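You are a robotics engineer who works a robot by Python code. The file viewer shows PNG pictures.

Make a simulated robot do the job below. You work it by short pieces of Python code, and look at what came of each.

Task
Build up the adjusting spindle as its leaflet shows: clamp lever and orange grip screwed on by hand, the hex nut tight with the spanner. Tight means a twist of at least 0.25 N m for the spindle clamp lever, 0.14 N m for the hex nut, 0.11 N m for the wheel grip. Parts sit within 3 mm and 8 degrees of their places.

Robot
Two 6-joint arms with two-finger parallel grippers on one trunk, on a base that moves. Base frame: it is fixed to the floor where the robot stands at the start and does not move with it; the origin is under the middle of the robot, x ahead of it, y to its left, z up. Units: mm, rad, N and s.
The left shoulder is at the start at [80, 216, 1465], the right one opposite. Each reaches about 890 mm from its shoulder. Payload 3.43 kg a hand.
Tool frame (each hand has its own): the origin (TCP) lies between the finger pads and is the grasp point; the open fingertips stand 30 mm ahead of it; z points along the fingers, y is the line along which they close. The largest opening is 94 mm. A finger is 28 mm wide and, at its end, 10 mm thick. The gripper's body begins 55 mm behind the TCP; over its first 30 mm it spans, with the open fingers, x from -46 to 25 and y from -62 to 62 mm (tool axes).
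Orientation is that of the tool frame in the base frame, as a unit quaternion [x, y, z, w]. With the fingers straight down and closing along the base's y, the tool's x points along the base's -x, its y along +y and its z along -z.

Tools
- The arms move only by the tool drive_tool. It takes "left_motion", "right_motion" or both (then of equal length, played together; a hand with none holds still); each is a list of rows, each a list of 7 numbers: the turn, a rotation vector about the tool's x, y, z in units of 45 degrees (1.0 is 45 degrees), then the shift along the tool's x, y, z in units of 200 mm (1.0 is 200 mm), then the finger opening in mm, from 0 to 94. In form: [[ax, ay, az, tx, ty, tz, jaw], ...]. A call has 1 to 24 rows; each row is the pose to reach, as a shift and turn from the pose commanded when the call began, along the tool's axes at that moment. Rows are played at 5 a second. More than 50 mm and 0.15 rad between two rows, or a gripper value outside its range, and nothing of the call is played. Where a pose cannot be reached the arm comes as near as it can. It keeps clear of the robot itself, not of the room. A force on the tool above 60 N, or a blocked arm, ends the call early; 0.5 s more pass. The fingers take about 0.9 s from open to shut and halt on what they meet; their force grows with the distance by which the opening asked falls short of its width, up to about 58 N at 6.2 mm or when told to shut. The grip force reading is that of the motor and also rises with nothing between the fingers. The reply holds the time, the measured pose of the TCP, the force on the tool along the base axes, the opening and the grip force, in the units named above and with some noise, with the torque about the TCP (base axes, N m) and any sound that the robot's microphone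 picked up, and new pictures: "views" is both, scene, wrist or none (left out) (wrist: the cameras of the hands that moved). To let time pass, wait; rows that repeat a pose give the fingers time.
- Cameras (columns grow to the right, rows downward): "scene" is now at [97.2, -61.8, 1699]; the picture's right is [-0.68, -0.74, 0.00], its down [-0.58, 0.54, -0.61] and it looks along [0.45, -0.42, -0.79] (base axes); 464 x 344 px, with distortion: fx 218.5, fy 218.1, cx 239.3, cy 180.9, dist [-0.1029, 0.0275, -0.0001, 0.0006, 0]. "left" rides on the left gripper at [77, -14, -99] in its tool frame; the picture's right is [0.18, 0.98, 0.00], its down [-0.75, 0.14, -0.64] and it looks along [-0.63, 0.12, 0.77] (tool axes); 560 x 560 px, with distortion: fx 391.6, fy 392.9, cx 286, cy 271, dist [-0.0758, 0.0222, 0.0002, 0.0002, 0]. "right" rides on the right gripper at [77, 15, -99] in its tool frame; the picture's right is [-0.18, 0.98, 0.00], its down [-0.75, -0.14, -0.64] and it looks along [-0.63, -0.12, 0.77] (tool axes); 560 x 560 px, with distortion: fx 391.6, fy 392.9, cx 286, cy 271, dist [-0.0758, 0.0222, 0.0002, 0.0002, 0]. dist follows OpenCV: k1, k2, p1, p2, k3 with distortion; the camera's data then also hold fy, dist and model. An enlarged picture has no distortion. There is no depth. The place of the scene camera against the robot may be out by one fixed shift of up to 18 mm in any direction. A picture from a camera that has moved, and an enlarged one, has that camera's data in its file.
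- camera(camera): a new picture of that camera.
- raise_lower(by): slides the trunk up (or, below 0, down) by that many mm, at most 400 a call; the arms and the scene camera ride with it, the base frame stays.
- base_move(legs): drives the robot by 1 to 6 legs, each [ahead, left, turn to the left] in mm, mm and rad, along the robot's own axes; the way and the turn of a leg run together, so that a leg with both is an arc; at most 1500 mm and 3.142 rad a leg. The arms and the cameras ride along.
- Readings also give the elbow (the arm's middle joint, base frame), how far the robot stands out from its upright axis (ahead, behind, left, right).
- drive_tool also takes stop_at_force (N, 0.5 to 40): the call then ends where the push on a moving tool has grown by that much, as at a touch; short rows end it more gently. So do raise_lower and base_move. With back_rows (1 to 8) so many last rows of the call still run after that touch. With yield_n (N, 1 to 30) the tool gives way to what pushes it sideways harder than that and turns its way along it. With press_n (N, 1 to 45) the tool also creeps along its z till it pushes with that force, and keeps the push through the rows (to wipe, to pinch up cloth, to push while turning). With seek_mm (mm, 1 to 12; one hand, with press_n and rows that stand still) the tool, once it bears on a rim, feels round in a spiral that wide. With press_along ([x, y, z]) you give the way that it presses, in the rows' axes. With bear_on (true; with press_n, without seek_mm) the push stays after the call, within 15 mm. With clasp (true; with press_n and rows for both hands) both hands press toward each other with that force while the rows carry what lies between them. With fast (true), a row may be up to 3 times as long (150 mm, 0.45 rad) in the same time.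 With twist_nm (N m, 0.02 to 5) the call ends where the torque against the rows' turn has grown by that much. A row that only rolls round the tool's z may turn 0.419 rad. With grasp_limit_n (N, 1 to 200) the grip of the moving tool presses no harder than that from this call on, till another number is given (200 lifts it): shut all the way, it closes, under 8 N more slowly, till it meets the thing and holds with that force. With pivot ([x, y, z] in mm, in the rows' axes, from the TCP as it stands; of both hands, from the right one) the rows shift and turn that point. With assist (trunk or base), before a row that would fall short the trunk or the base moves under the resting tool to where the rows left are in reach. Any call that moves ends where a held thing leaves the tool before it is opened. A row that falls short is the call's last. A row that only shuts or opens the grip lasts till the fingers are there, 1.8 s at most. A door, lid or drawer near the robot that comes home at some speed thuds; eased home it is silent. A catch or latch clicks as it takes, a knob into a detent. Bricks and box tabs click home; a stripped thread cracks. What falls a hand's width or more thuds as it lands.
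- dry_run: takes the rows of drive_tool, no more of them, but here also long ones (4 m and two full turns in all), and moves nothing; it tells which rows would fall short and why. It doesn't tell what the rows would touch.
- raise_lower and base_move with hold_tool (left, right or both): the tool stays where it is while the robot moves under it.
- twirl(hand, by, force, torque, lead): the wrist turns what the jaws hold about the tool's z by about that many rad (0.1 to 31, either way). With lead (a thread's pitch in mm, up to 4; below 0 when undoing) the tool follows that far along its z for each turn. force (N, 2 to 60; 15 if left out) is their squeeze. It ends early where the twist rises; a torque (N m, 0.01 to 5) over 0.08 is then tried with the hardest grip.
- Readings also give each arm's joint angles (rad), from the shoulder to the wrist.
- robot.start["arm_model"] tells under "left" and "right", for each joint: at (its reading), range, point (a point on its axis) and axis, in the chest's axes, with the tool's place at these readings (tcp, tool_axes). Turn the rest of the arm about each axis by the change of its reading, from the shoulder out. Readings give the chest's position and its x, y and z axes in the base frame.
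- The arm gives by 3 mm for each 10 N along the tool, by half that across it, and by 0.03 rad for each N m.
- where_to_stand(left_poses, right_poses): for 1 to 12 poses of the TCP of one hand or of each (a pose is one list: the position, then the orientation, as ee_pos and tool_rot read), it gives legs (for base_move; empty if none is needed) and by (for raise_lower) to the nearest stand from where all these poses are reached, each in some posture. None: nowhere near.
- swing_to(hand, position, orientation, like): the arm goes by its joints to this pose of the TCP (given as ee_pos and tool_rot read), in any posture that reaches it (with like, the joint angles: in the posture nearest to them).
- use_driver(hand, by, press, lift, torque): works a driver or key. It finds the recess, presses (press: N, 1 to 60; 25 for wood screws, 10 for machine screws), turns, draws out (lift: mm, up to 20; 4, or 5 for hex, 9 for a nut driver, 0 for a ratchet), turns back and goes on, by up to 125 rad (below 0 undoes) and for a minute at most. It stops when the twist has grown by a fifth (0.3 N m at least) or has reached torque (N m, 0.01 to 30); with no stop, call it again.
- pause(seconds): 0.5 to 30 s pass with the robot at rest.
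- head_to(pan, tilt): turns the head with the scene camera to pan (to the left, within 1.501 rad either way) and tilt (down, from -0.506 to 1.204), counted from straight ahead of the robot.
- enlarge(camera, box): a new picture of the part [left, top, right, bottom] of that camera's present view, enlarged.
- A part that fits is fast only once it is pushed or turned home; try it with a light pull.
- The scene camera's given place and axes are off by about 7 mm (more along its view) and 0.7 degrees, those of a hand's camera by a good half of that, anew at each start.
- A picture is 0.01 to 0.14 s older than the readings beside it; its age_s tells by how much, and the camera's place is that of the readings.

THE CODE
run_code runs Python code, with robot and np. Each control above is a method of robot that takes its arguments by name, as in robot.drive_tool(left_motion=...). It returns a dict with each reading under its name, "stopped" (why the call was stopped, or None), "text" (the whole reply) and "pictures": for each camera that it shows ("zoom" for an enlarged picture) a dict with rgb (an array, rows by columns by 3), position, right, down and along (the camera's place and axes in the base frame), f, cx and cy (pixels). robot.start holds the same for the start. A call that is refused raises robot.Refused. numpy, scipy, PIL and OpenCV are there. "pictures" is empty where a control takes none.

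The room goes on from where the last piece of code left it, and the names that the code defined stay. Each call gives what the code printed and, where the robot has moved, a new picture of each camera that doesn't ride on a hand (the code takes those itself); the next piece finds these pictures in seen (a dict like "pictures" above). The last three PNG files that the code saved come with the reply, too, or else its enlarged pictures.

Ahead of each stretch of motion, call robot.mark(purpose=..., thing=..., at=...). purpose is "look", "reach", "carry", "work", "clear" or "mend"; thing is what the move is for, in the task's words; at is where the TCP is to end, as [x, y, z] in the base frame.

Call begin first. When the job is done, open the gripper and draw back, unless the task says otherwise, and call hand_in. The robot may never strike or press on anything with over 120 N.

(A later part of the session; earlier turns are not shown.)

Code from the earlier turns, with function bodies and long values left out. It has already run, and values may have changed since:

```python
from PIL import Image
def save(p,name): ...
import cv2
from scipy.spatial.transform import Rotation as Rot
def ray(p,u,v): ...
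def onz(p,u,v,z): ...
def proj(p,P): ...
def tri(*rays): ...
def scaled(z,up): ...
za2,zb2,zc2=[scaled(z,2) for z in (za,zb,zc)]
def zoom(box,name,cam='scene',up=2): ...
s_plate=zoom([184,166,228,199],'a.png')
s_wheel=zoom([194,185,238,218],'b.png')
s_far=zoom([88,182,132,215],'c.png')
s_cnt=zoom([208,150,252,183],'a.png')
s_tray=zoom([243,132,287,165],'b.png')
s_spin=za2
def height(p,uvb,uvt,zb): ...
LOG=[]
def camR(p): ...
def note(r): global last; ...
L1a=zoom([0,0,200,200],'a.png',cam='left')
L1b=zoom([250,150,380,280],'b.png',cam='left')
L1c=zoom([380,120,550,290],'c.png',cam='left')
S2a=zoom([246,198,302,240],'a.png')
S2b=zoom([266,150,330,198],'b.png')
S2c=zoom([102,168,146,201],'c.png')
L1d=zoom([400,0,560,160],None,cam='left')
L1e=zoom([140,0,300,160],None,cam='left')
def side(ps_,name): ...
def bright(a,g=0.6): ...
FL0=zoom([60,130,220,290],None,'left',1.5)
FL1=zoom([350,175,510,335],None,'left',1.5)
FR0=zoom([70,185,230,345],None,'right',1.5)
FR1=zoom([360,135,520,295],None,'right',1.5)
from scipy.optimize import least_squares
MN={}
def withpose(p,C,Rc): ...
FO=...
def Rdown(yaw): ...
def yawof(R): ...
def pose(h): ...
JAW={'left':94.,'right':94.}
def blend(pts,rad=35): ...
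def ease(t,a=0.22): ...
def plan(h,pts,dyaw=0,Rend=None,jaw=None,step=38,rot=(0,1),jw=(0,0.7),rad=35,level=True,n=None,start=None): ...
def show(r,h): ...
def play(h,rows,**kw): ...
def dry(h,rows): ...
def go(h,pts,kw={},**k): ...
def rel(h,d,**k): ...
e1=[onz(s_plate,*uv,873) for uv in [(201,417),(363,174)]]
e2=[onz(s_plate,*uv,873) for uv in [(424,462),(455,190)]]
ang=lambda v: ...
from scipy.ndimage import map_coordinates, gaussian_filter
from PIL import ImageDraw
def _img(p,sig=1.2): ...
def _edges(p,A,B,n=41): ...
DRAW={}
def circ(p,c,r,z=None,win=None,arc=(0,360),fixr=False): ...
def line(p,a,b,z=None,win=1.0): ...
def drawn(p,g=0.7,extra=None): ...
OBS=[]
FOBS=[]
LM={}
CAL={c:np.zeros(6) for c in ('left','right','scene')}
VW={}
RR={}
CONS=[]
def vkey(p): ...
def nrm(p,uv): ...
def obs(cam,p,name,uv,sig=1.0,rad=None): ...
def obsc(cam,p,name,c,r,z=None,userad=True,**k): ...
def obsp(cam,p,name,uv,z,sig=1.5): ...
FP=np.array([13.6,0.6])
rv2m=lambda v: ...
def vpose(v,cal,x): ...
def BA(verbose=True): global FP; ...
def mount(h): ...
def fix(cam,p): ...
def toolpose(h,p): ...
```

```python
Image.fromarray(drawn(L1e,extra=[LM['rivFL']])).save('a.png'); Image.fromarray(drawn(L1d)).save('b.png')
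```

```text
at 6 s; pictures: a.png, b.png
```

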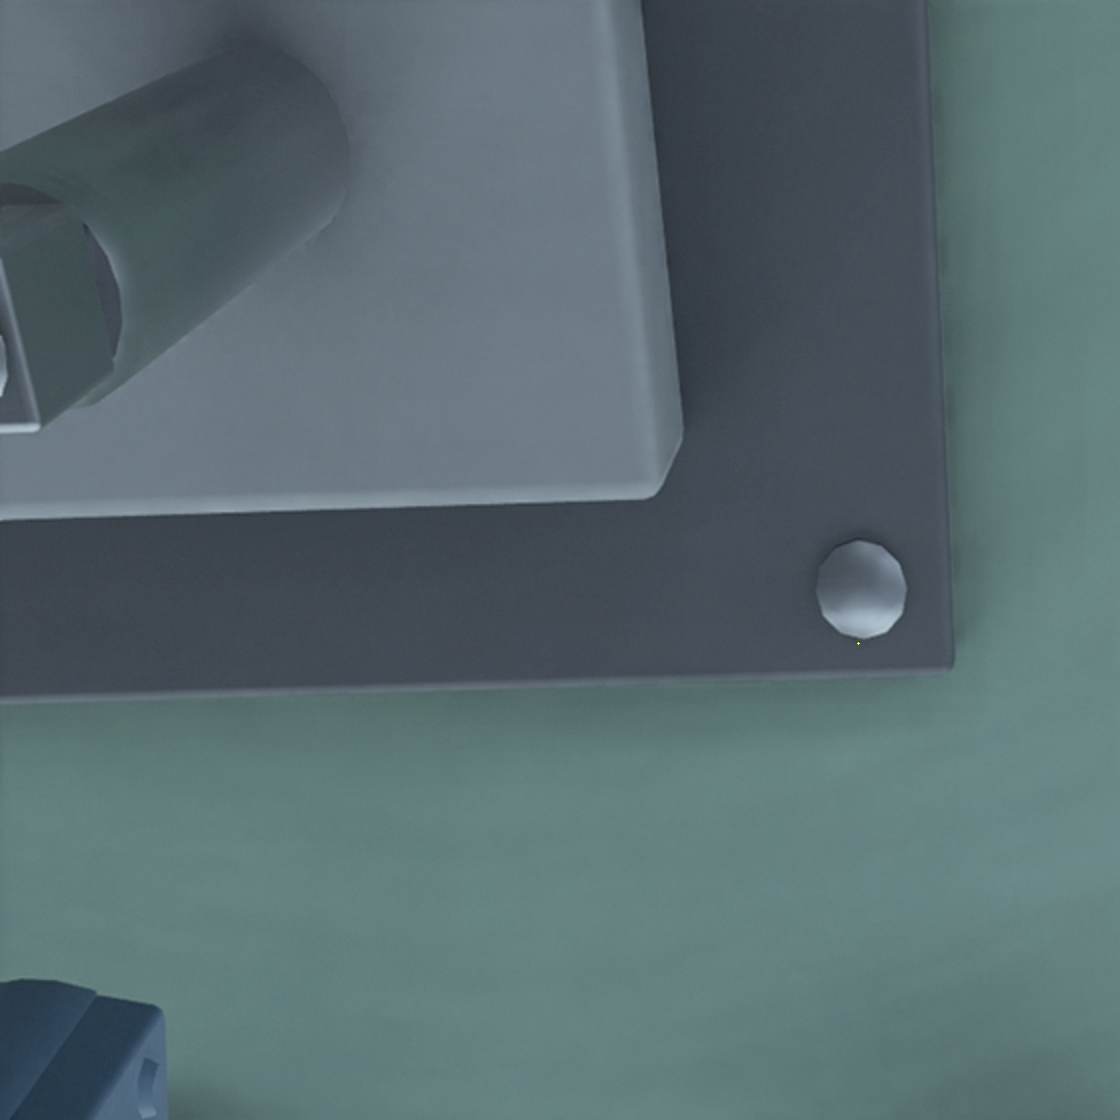

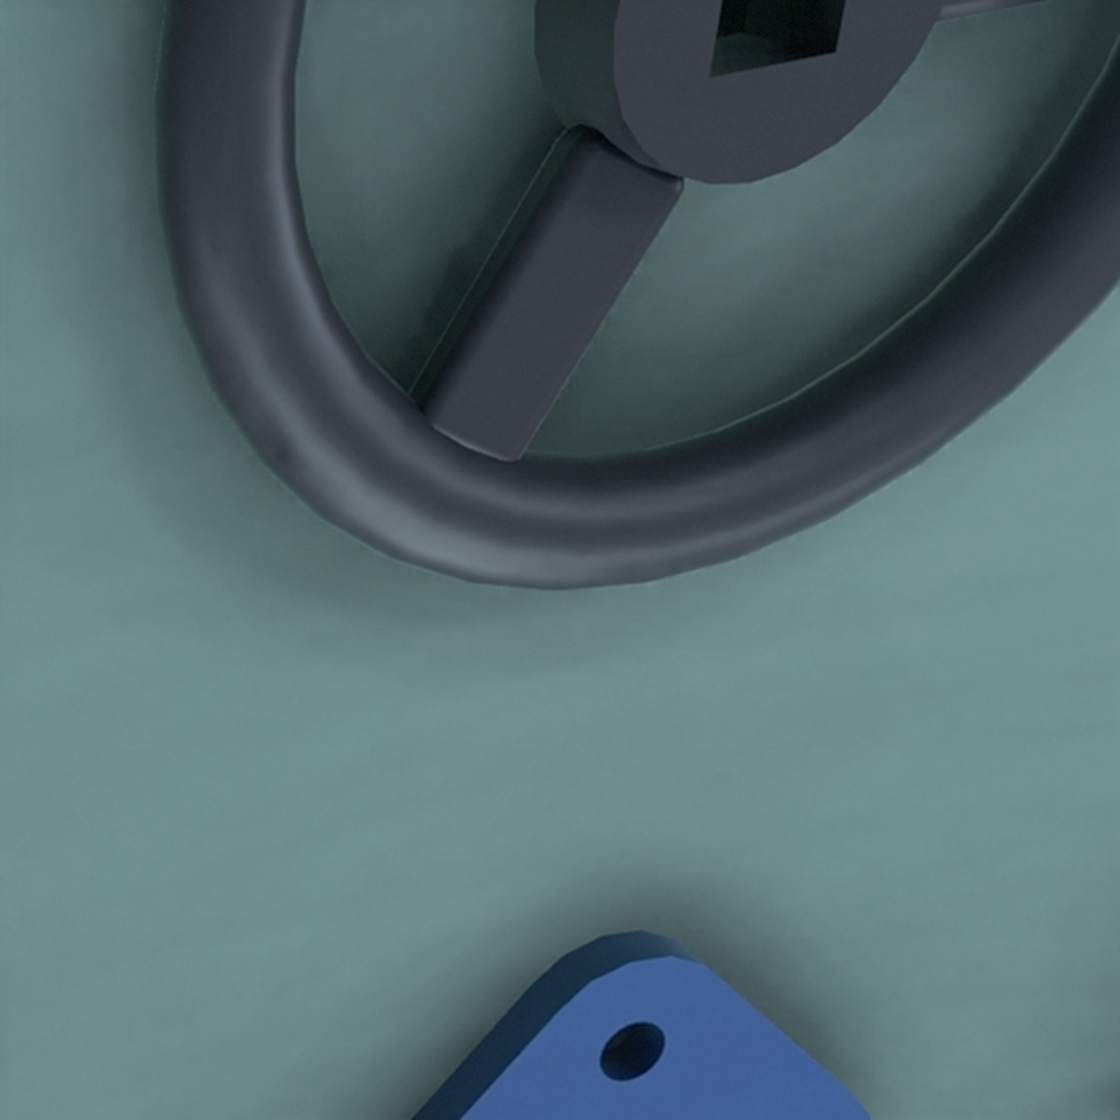

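```python
def side(ps_,name,maxw=1700):
    ims=[Image.fromarray(p['rgb']) if isinstance(p,dict) else Image.fromarray(p) for p in ps_]
    W=sum(i.width for i in ims);H=max(i.height for i in ims); o=Image.new('RGB',(W,H));x=0
    for i in ims: o.paste(i,(x,0)); x+=i.width
    if W>maxw: o=o.resize((maxw,int(H*maxw/W)),Image.LANCZOS); print(name,'scaled',maxw/W)
    o.save(name)
obsp('left',L1e,'rivFL',(861,589),872,3)
obsp('left',L1d,'wh_c1',(710,77),880); obsp('left',L1d,'wh_c2',(836,51),880)
obsp('scene',s_wheel,'wh_c1',(452,285),880); obsp('scene',s_wheel,'wh_c2',(412,310),880)
CONS[:]=[lambda D:(D['pl_big'][2]-np.array([D['pl_pin'][2],D['pl_stud'][2]]))/.05, lambda D:(D['rivFL'][2]-np.array([D[n][2] for n in('rivFR','rivNL','rivNR')]))/.2, lambda D:(D['trayFL'][2]-np.array([D[n][2] for n in('trayNL','trayNR')]))/.2]
BA(['pl_big','pl_stud','tip','wh_c1','wh_c2'])
u=lambda a:np.array([np.cos(np.radians(a)),np.sin(np.radians(a)),0])
G=LM['pl_stud']+27*u(126.5); G[2]=938; print(G)
robot.mark(purpose='reach',thing='blue clamp plate',at=[float(G[0]),float(G[1]),892])
P0,R0=pose('left')
r=go('left',[G+[-8,-8,55],G],dyaw=126.5-yawof(R0),jaw=58,rad=60)
L2=robot.camera(camera='left')['pictures']['left']; save(L2,'a.png')
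def zat(cam,P,half,name=None,up=2):
    p=fix(cam,robot.camera(camera=cam)['pictures'][cam]); uu,vv=proj(p,P); H,W=p['rgb'].shape[:2]; hv=half*H/W
    uu=np.clip(uu,half,W-half); vv=np.clip(vv,hv,H-hv)
    return zoom([uu-half,vv-hv,uu+half,vv+hv],name,cam,up)
L2a=zoom([170,0,420,250],'b.png','left'); L2b=zoom([180,110,400,330],'c.png','left')
```

```text
cost 11.1 n 50 bad [] fing max 1.1 FP [13.603  0.364]
left mount [  73.885  -13.123 -100.656] rot [-4.881 -4.939 -1.587] sd [0.601 0.616 1.383] [3.74  3.553 1.423]
right mount [  76.846   16.048 -102.849] rot [-1.5   -2.081  3.94 ] sd [0.72  0.711 1.424] [4.349 4.187 1.606]
  tip [ 531.06 -522.02  988.15] sd [1.1 1.2 2.4] r 3.09
  pl_big [ 689.9  -317.43  866.63] sd [2.1 1.7 3. ] r 7.33
  pl_stud [ 726.26 -382.67  866.63] sd [2.4 1.4 3. ] r 4.19
  wh_c1 [ 570.27 -337.31  877.1 ] sd [1.3 1.4 2.9] r 0.00
  wh_c2 [ 570.87 -327.03  877.33] sd [1.3 1.5 2.9] r 0.00
[ 710.195 -360.961  938.   ]
8 rows: every row is in reach
t 7.9 stop: None | P [ 710.2 -359.4  938.5] [ 710.6 -360.1  938.6] yaw 126.40 zax [-0.001 -0.   ] F [-0.2, -0.2, 1.4] M [0.03, 0.01, -0.02] w 59.5 g 0.1 q [-0.176, 0.271, 0.0, 1.339, 0.0, -1.609, -0.337] chest [177.7, -271.6, 1506.8]
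   left joints allow a turn about the tool's z of : [2.618, -3.316]
at 8 s; pictures: scene, a.png, b.png, c.png
```

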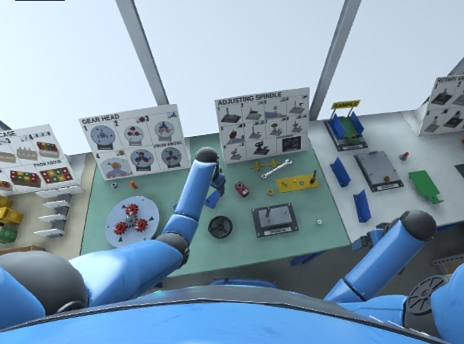

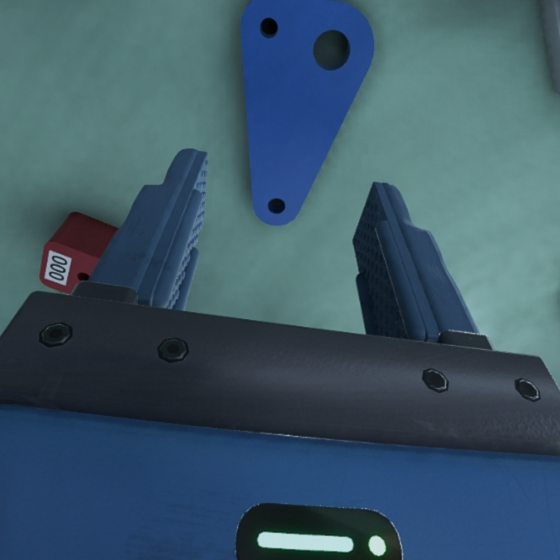

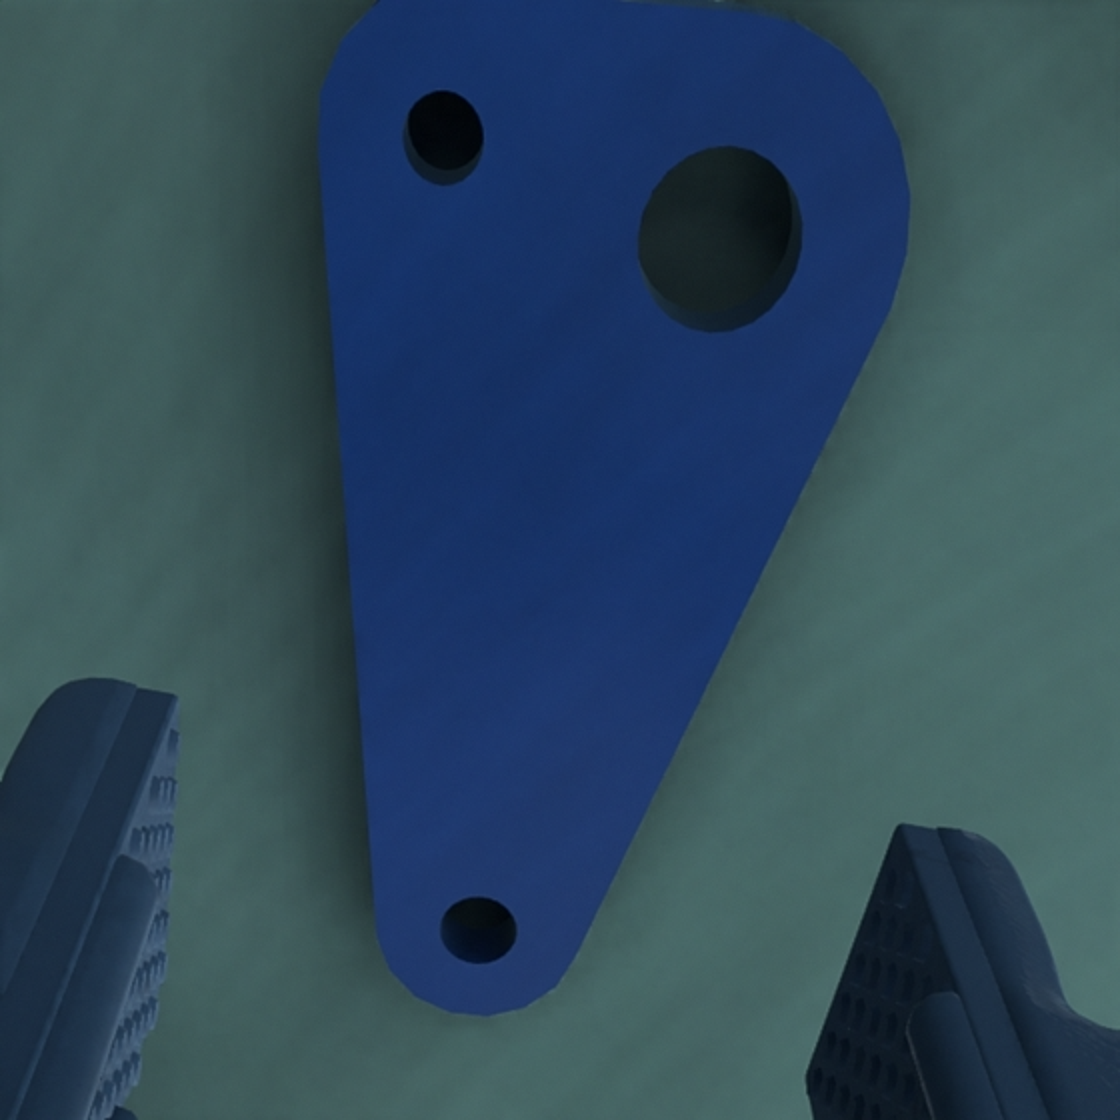

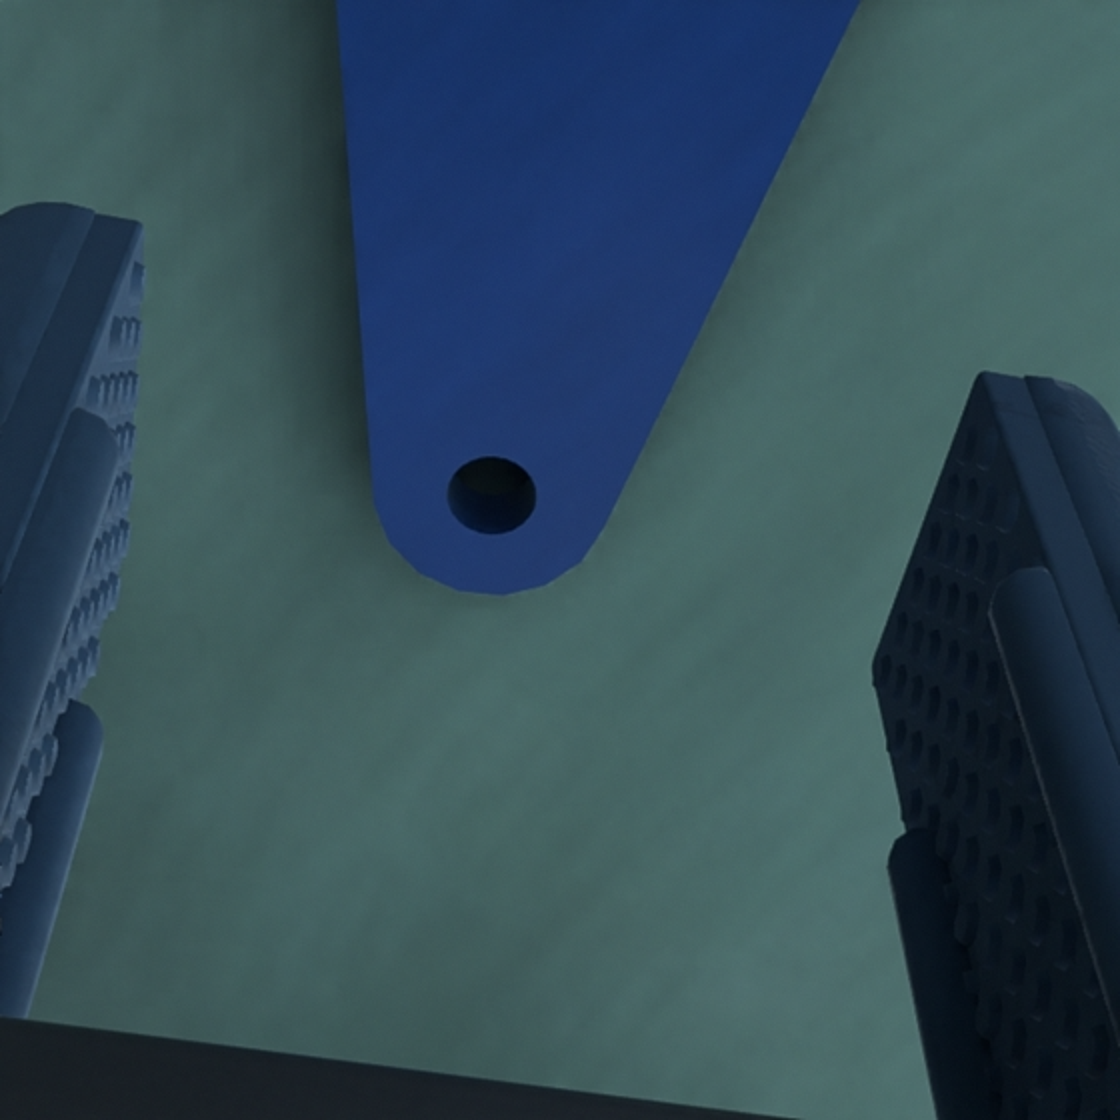

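```python
obsc('left',L2a,'pl_big',(720,240),7.3,867,win=0.7); obsc('left',L2a,'pl_pin',(443,138),3.4,867,win=.5); obsc('left',L2a,'pl_stud',(479,930),4.4,867,win=.6)
for uv,s in [((143,221),(1,-1)),((981,369),(1,1)),((870,667),(-1,1))]: FOBS.append(('left',nrm(L2b,uv),s,59.5,2.5/L2b['f']))
L2c=zoom([20,200,130,310],None,'left',1.5)
S3a=zoom([198,208,244,242],None); S3b=zoom([226,170,280,210],None); S3c=zoom([298,205,342,238],None); S3d=zoom([250,150,300,187],None)
BA(['pl_big','pl_pin','pl_stud','tip'])
side([drawn(L2c),cv2.resize(drawn(L2a),(840,840))],'a.png'); side([S3a['rgb'][:,:800],S3b['rgb'][:,:900]],'b.png'); side([S3c['rgb'][:,:700],S3d],'c.png')
```

```text
pl_big [ 687.93  -314.638  867.   ] r 7.30 e 0.019
   pl_pin [ 665.512 -327.192  867.   ] r 3.45 e 0.014
   pl_stud [ 723.918 -379.211  867.   ] r 4.38 e 0.014
cost 13.6 n 53 bad [] fing max 1.1 FP [13.73   0.781]
left mount [  74.704  -13.232 -101.63 ] rot [-6.454 -5.186 -1.523] sd [0.484 0.533 0.919] [3.344 2.876 1.319]
right mount [  77.552   16.187 -104.004] rot [-1.701 -2.038  3.964] sd [0.725 0.69  0.908] [4.341 4.178 1.604]
  tip [ 531.02 -522.01  989.39] sd [0.8 1.1 1.8] r 3.09
  pl_big [ 690.38 -317.38  867.82] sd [0.9 0.8 1.4] r 7.35
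  pl_pin [ 667.72 -330.01  867.82] sd [0.8 0.7 1.4] r 3.46
  pl_stud [ 726.79 -382.87  867.82] sd [1.1 0.8 1.4] r 4.42
at 8 s; pictures: a.png, b.png, c.png
```

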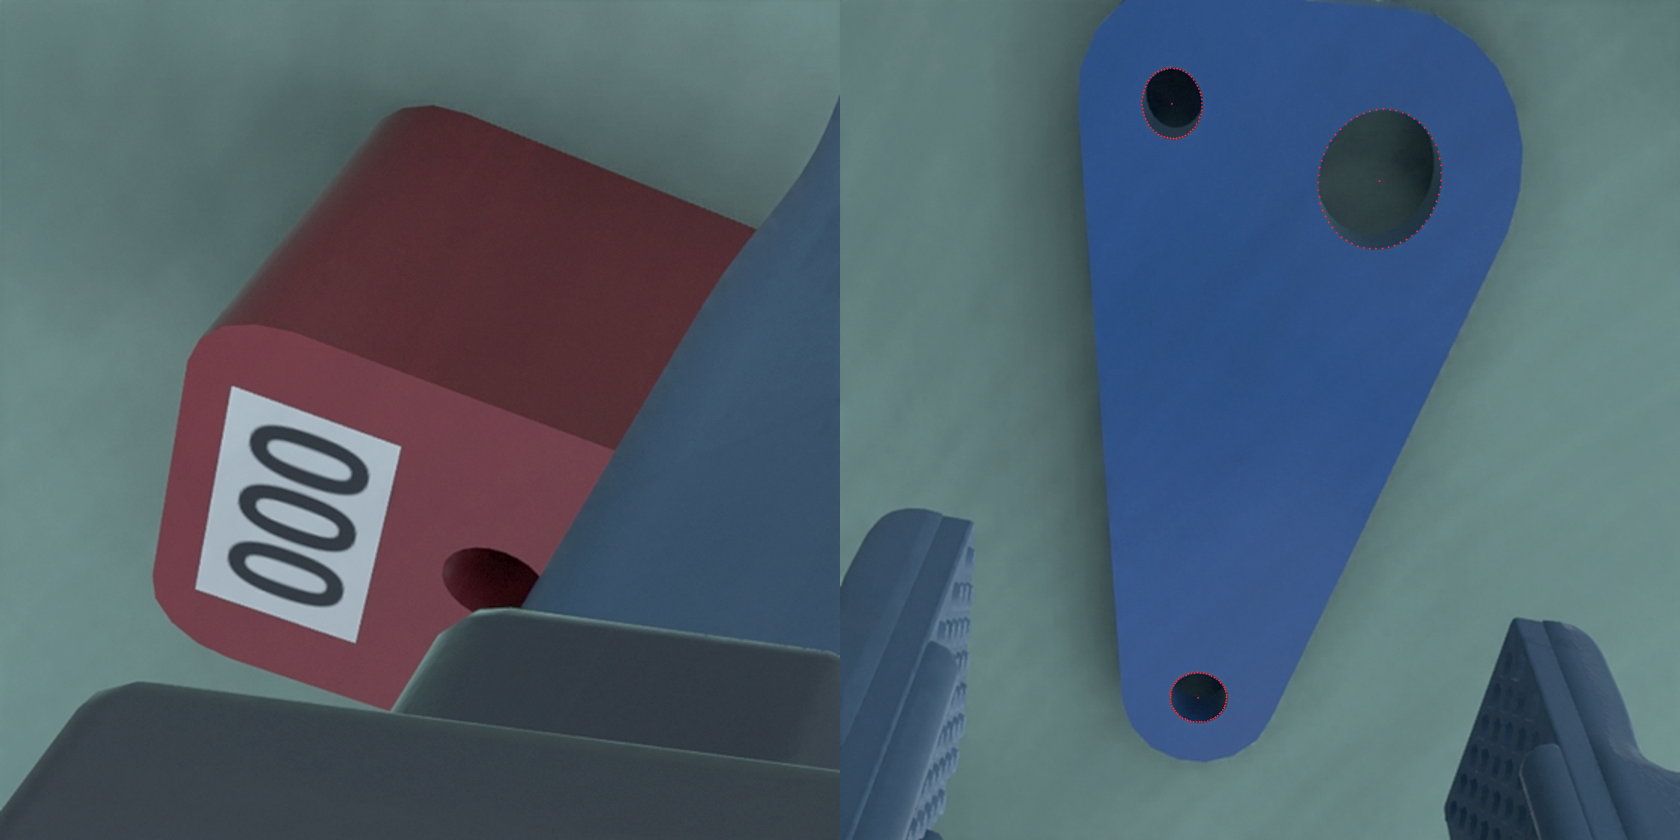

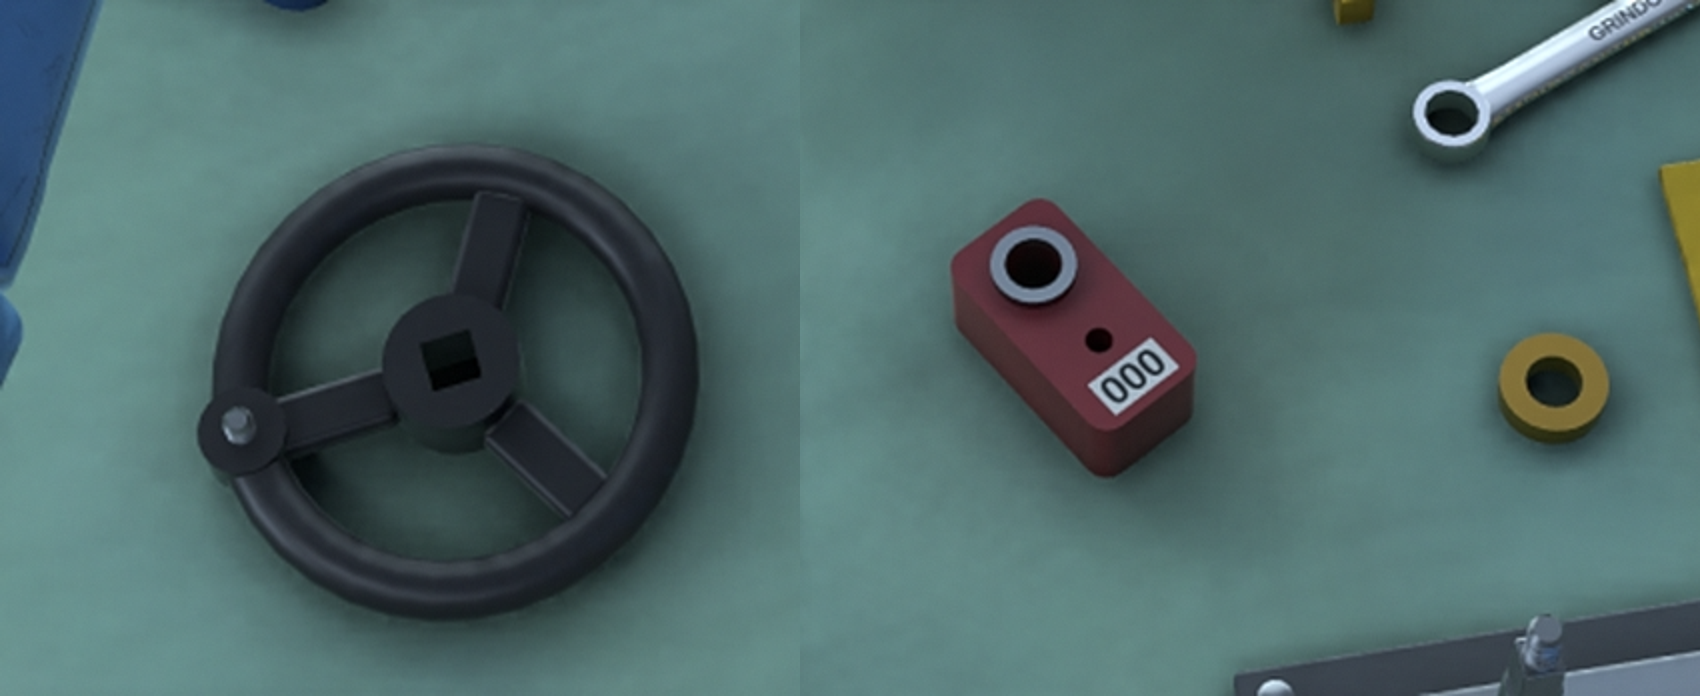

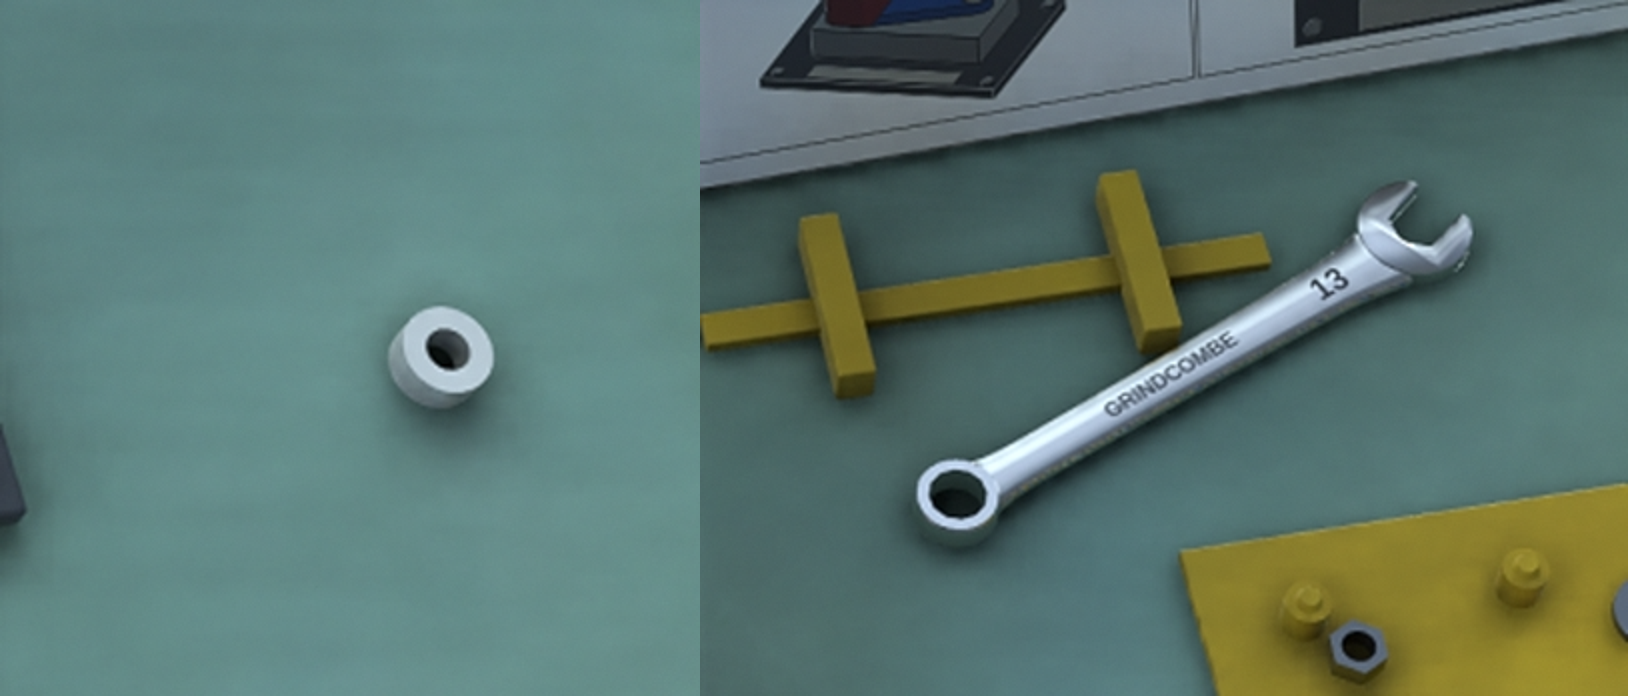

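```python
for n,a,b in [('cl1',(475,373),(232,386)),('cl2',(538,467),(401,447)),('cl3',(335,576),(356,643)),('cl4',(270,485),(195,589))]:
    obsp('left',L1b,n,a,888); obsp('left',L2c,n,b,888)
print(S3a['position'],S2a['position'])
for p in (S3a,S3b,S3c,S3d):
    for k in ('position','right','down','along'): p[k]=S2a[k]
obsp('scene',S3a,'wh_c1',(470,329),878); obsp('scene',S3a,'wh_c2',(420,345),878)
obsp('scene',S3b,'cn_big',(1033-800,264),890); obsp('scene',S3b,'cn_pin',(1098.5-800,340),890); obsp('scene',S3b,'ring',(1554-800,381),868); obsp('scene',S3d,'sp_ring',(957.5-700,494),868)
obsp('scene',S3c,'spacer',(447,349),872); obsc('right',zc2,'spacer',(20,628),4.4,872,win=1.2,userad=False)
obsc('left',FL0,'ring',proj(fix('left',FL0),[633,-585,867]),14.2,867,win=2.5,arc=(20,170),userad=False)
BA(['pl_big','pl_pin','pl_stud','tip','stud','ring','spacer','sp_ring','cl1','cn_big','wh_c1'])
q=fix('left',L1c); zt=LM['pl_big'][2]
A,B=line(q,(390,500),(660,200),zt,win=.8); n_=np.cross(B-A,[0,0,1]); n_/=np.linalg.norm(n_)
A2,B2=line(q,(365,478),(635,170),zt-8,win=.8)
for X in (A2,B2):
    o=q['position']; t=((A-o)@n_)/((X-o)@n_); print('thick',zt-(o+t*(X-o))[2])
q=fix('left',L2a); a1=line(q,(372,880),(322,200),zt); a2=line(q,(600,905),(870,360),zt); print(ang(a1[1]-a1[0]),ang(a2[1]-a2[0]))
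P,R=toolpose('left',L2a); print(P,yawof(R),[R.T@(LM[n]-P) for n in ('pl_big','pl_stud')])
print(np.linalg.norm(LM['pl_big']-LM['pl_stud']),np.linalg.norm((LM['tip']-LM['stud'])[:2]))
side([drawn(FL0),cv2.resize(drawn(L1c),(840,840))],'a.png')
```

```text
[ 277.8 -312.  1730.4] [ 278.1 -311.8 1730.3]
   spacer [ 426.11  -710.786  872.   ] r 4.25 e 0.020
   ring [ 625.822 -579.886  867.   ] r 13.62 e 0.033
cost 58.0 n 70 bad [(0, 'ring', np.float64(3.6)), (1, 'ring', np.float64(10.5))] fing max 1.1 FP [13.736  0.788]
left mount [  74.734  -13.16  -101.665] rot [-6.435 -5.643 -1.617] sd [0.473 0.508 0.915] [3.16  2.813 1.295]
right mount [  77.641   15.88  -104.036] rot [-1.792 -0.166  4.229] sd [0.637 0.691 0.906] [4.339 3.644 1.582]
  tip [ 530.82 -522.63  988.75] sd [0.7 1.  1.6] r 3.11
  stud [ 515.12 -595.24  918.24] sd [0.8 1.1 1.5] r 3.40
  pl_big [ 690.48 -317.37  867.36] sd [0.9 0.8 1.2] r 7.36
  pl_pin [ 667.78 -330.01  867.36] sd [0.8 0.7 1.2] r 3.46
  pl_stud [ 726.93 -382.98  867.36] sd [1.  0.8 1.2] r 4.43
  cn_big [ 704.99 -470.61  890.99] sd [1.  0.7 1.4] r 7.26
  ring [ 628.43 -580.65  875.54] sd [1.3 1.5 2.8] r 7.14
  sp_ring [ 717.21 -595.39  868.63] sd [1.6 1.3 2.3] r 0.00
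  wh_c1 [ 570.41 -337.36  877.95] sd [0.8 0.7 1.3] r 0.00
  cl1 [ 658.46 -474.7   887.87] sd [0.8 0.7 1.2] r 0.00
  spacer [ 431.14 -717.43  871.05] sd [1.4 1.7 2.6] r 4.25
thick 7.784653213692195
thick 7.888098549344932
137.40823872336 115.2184788461831
[ 710.548 -360.64   938.202] 126.28333540364069 [array([46.687,  9.571, 70.868]), array([-27.773,   0.129,  70.816])]
75.05624856005305 74.29620172482022
at 8 s; pictures: a.png
```

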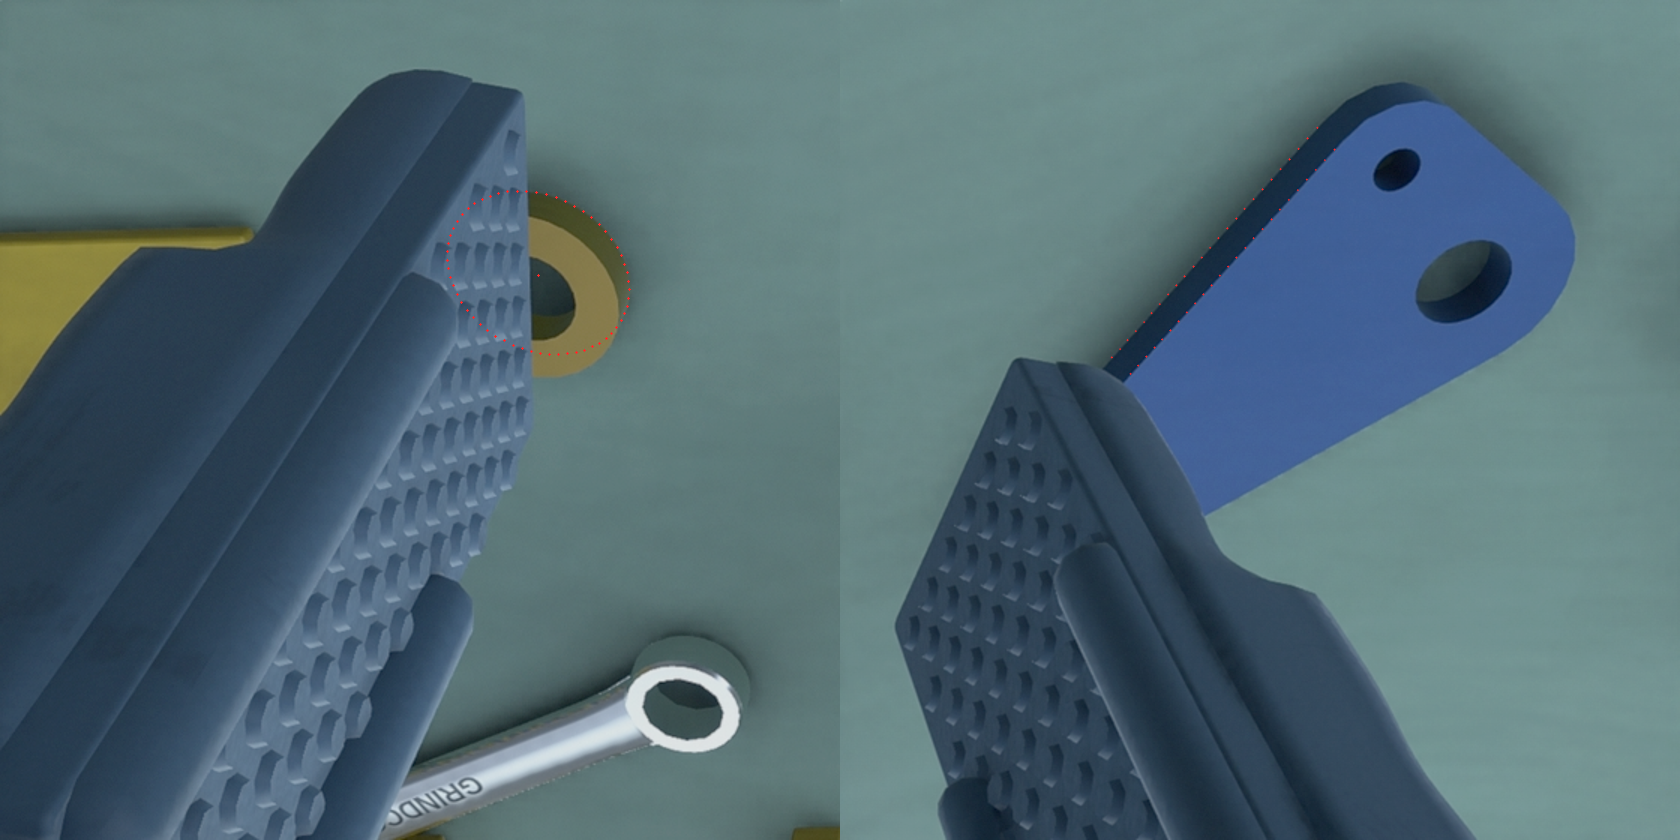

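```python
OBS[:]=[o for o in OBS if not(o[1]=='ring' and VW[o[0]]['cam']=='left')]
CONS.append(lambda D:(np.linalg.norm((D['tip']-D['stud'])[:2])-np.linalg.norm(D['pl_big']-D['pl_stud']))/.1)
BA(['tip','stud','ring','pl_big','spacer'])
def grasp(h,d,force,jaw=None,dyaw=0,step=18,pts=None,**k):
    rows=plan(h,pts or [pose(h)[0]+np.array(d,float)],jaw=jaw,dyaw=dyaw,step=step,**k)
    rows.append(rows[-1][:6]+[0.])
    if not dry(h,rows): raise RuntimeError('short')
    return play(h,rows,grasp_limit_n=force)
r=grasp('left',[0.3,-0.5,-47.4],35,jaw=48)
L3=robot.camera(camera='left')['pictures']['left']; L3a=zoom([150,0,470,320],'a.png','left')
```

```text
cost 15.4 n 69 bad [] fing max 1.1 FP [13.731  0.785]
left mount [  74.658  -13.206 -101.678] rot [-6.017 -5.288 -1.501] sd [0.464 0.505 0.915] [3.143 2.756 1.283]
right mount [  77.588   16.052 -104.02 ] rot [-1.715 -1.216  4.076] sd [0.637 0.69  0.906] [4.335 3.646 1.58 ]
  tip [ 530.94 -522.04  989.63] sd [0.7 0.9 1.5] r 3.09
  stud [ 515.34 -595.3   917.78] sd [0.8 1.1 1.5] r 3.41
  pl_big [ 690.32 -317.38  867.76] sd [0.9 0.8 1.2] r 7.35
  ring [ 634.76 -587.27  867.54] sd [1.3 1.3 2.1] r 7.14
  spacer [ 431.18 -718.33  870.88] sd [1.4 1.7 2.6] r 4.25
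5 rows: every row is in reach
t 10.1 stop: None | P [ 710.2 -362.1  890. ] [ 709.8 -361.4  889.9] yaw 126.43 zax [-0.002  0.001] F [-0.7, 1.2, 1.9] M [-0.01, 0.02, -0.02] w 38.9 g 33.5 q [-0.178, 0.297, 0.0, 1.147, -0.002, -1.447, -0.333] chest [177.8, -271.4, 1506.7]
   left joints allow a turn about the tool's z of : [2.618, -3.316]
at 10 s; pictures: scene, a.png
```

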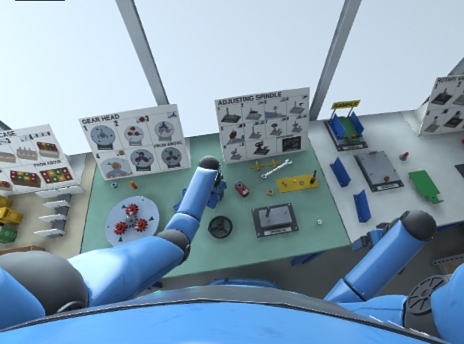

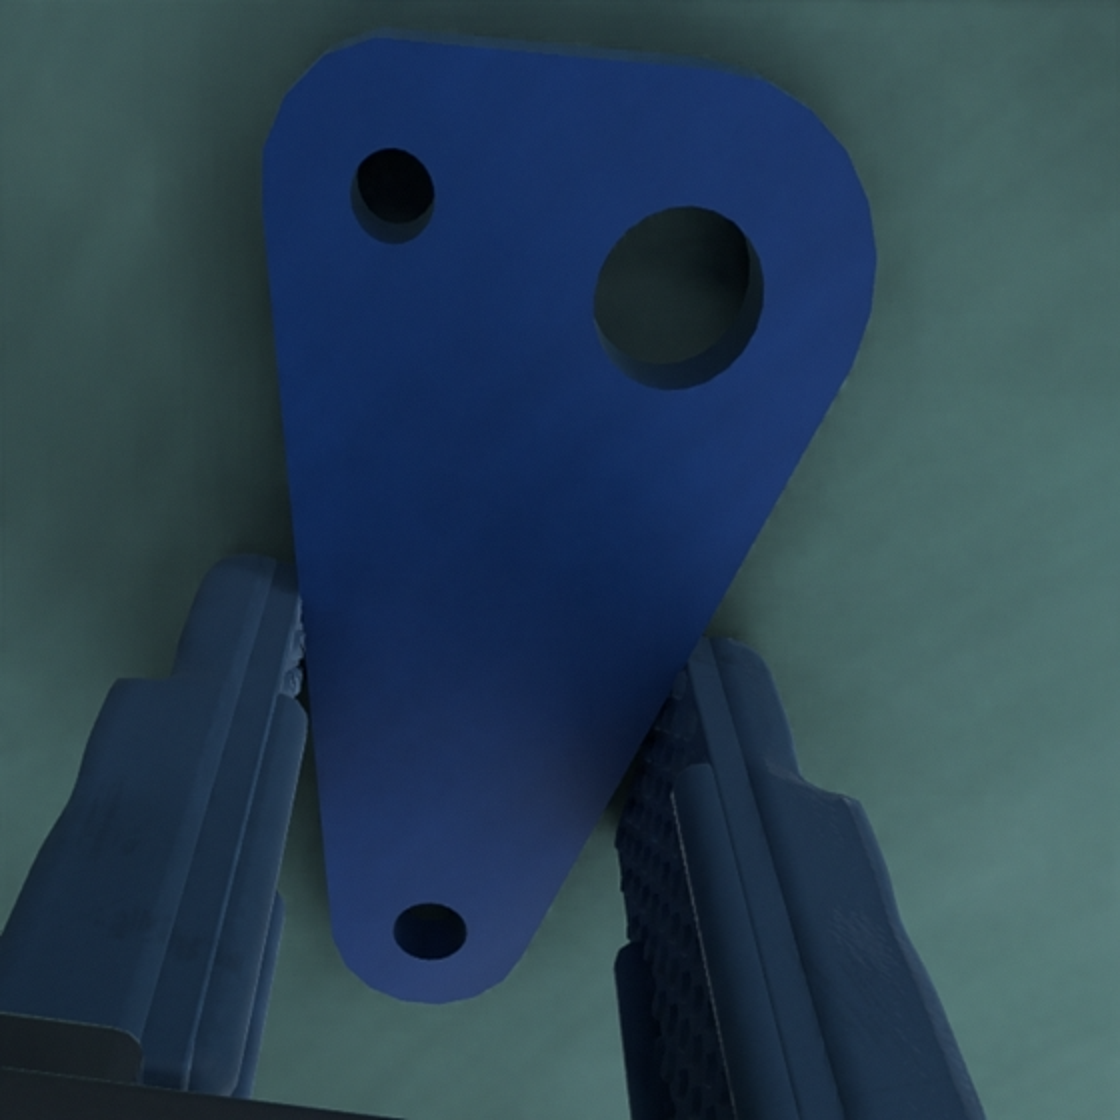

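```python
def tp(h,p): return withpose(p,*mount(h))
def plate_in_hand(p,init):
    q=tp('left',p); cs=[circ(q,c,r_,win=w) for c,r_,w in zip(init,(7.35,3.46,4.42),(.8,.5,.7))]
    C=q['position']; s=np.linalg.norm(LM['pl_big']-LM['pl_stud'])/np.linalg.norm(cs[0][0]-cs[2][0])
    out=[C+(c[0]-C)*s for c in cs]; print([(o.round(2),round(c[1]*s,3),round(c[2],3)) for o,c in zip(out,cs)],np.linalg.norm(out[0]-out[1])); return out
q=tp('left',L3a); H=plate_in_hand(L3a,[onz(q,*uv,22.5) for uv in [(679,301),(392,197),(430,932)]])
# tool yaw so that stud->big matches
def fit_yaw(a_t,b_t,a_w,b_w): return ang(b_w-a_w)+ang(b_t-a_t)
yw=fit_yaw(H[2],H[0],LM['stud'],LM['tip']); T=LM['tip']-Rdown(yw)@H[0]; T[2]=LM['tip'][2]+30.3+8; print(yw,T)
robot.mark(purpose='carry',thing='blue clamp plate',at=[float(T[0]),float(T[1]),920])
P0,R0=pose('left')
r=go('left',[P0+[0,0,70],T+[55,60,14],T+[0,0,12],T],dyaw=yw-yawof(R0),rot=(.1,.9),rad=45)
L4=robot.camera(camera='left')['pictures']['left']; save(L4,'b.png'); L4a=zoom([150,0,470,320],'a.png','left')
```

```text
[(array([47.55,  9.3 , 22.27]), np.float64(7.359), 0.017), (array([ 50.92, -16.36,  22.27]), np.float64(3.486), 0.011), (array([-26.71,  -0.47,  22.27]), np.float64(4.432), 0.014)] 25.878647630920984
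85.47861335362708 [ 517.914 -568.715 1027.928]
13 rows: every row is in reach
t 13.1 stop: None | P [ 520.3 -569.5 1026.7] [ 519.8 -569.7 1026.7] yaw 85.91 zax [0.007 0.001] F [-0.3, -0.6, -0.6] M [-0.03, -0.04, 0.0] w 39.2 g 33.2 q [-0.777, 0.415, 0.0, 1.4, -0.007, -1.813, -0.445] chest [178.2, -271.1, 1506.8]
   left joints allow a turn about the tool's z of : [2.443, -3.316]
at 13 s; pictures: scene, b.png, a.png
```

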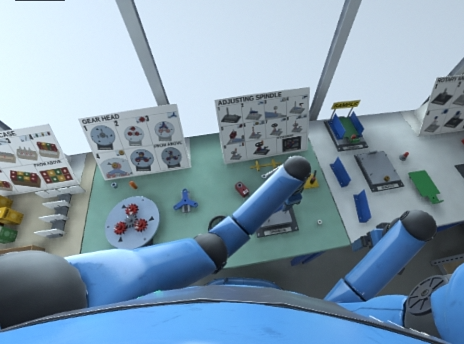

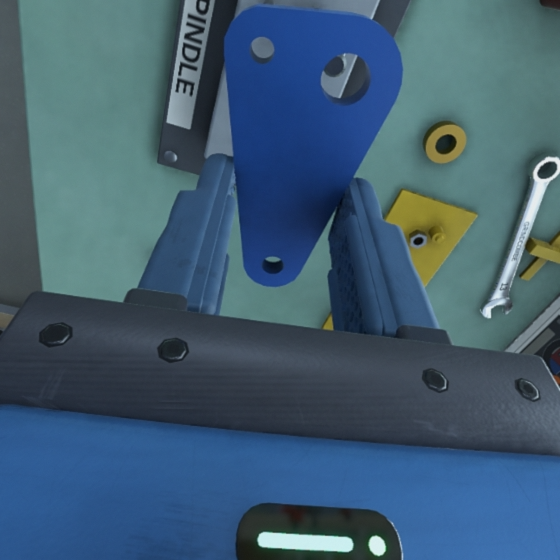

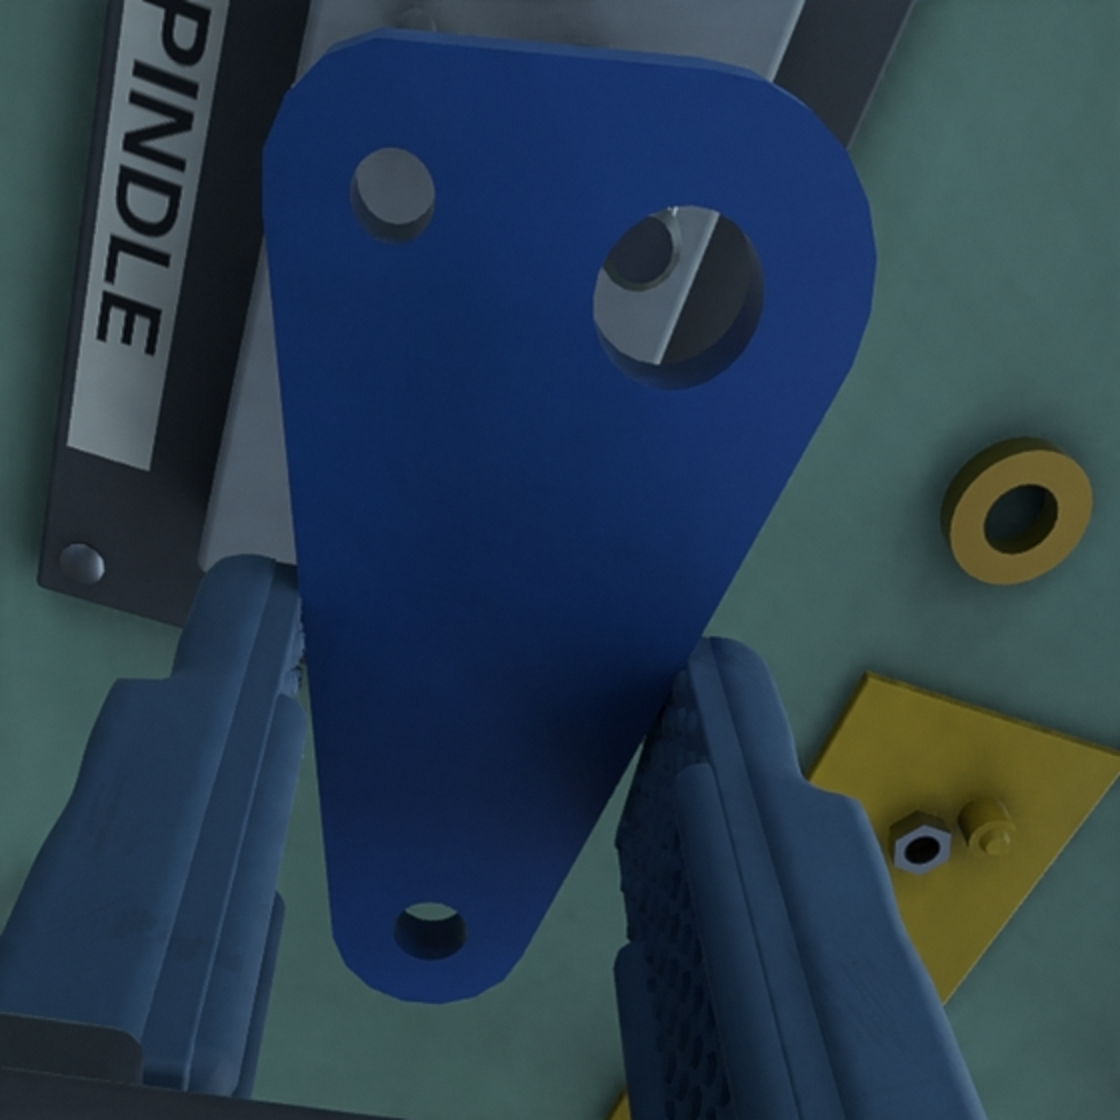

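```python
print(L4['position'],L4a['position'],L4['along'])
L4=robot.camera(camera='left')['pictures']['left']; print(L4['position'],L4['along'])
L4a=zoom([150,0,470,320],None,'left')
L4b=zoom([305,35,395,125],None,'left',1.5); L4c=zoom([140,80,240,180],None,'left',1.5)
L4d=zoom([385,110,560,285],'b.png','left'); L4e=zoom([440,230,560,350],'c.png','left',1.5)
side([bright(L4b['rgb']),bright(L4c['rgb'])],'a.png')
```

```text
[ 509.9 -491.9 1125.7] [ 509.9 -491.9 1125.7] [ 0.079 -0.638 -0.766]
[ 509.9 -491.9 1125.7] [ 0.079 -0.638 -0.766]
at 13 s; pictures: b.png, c.png, a.png
```

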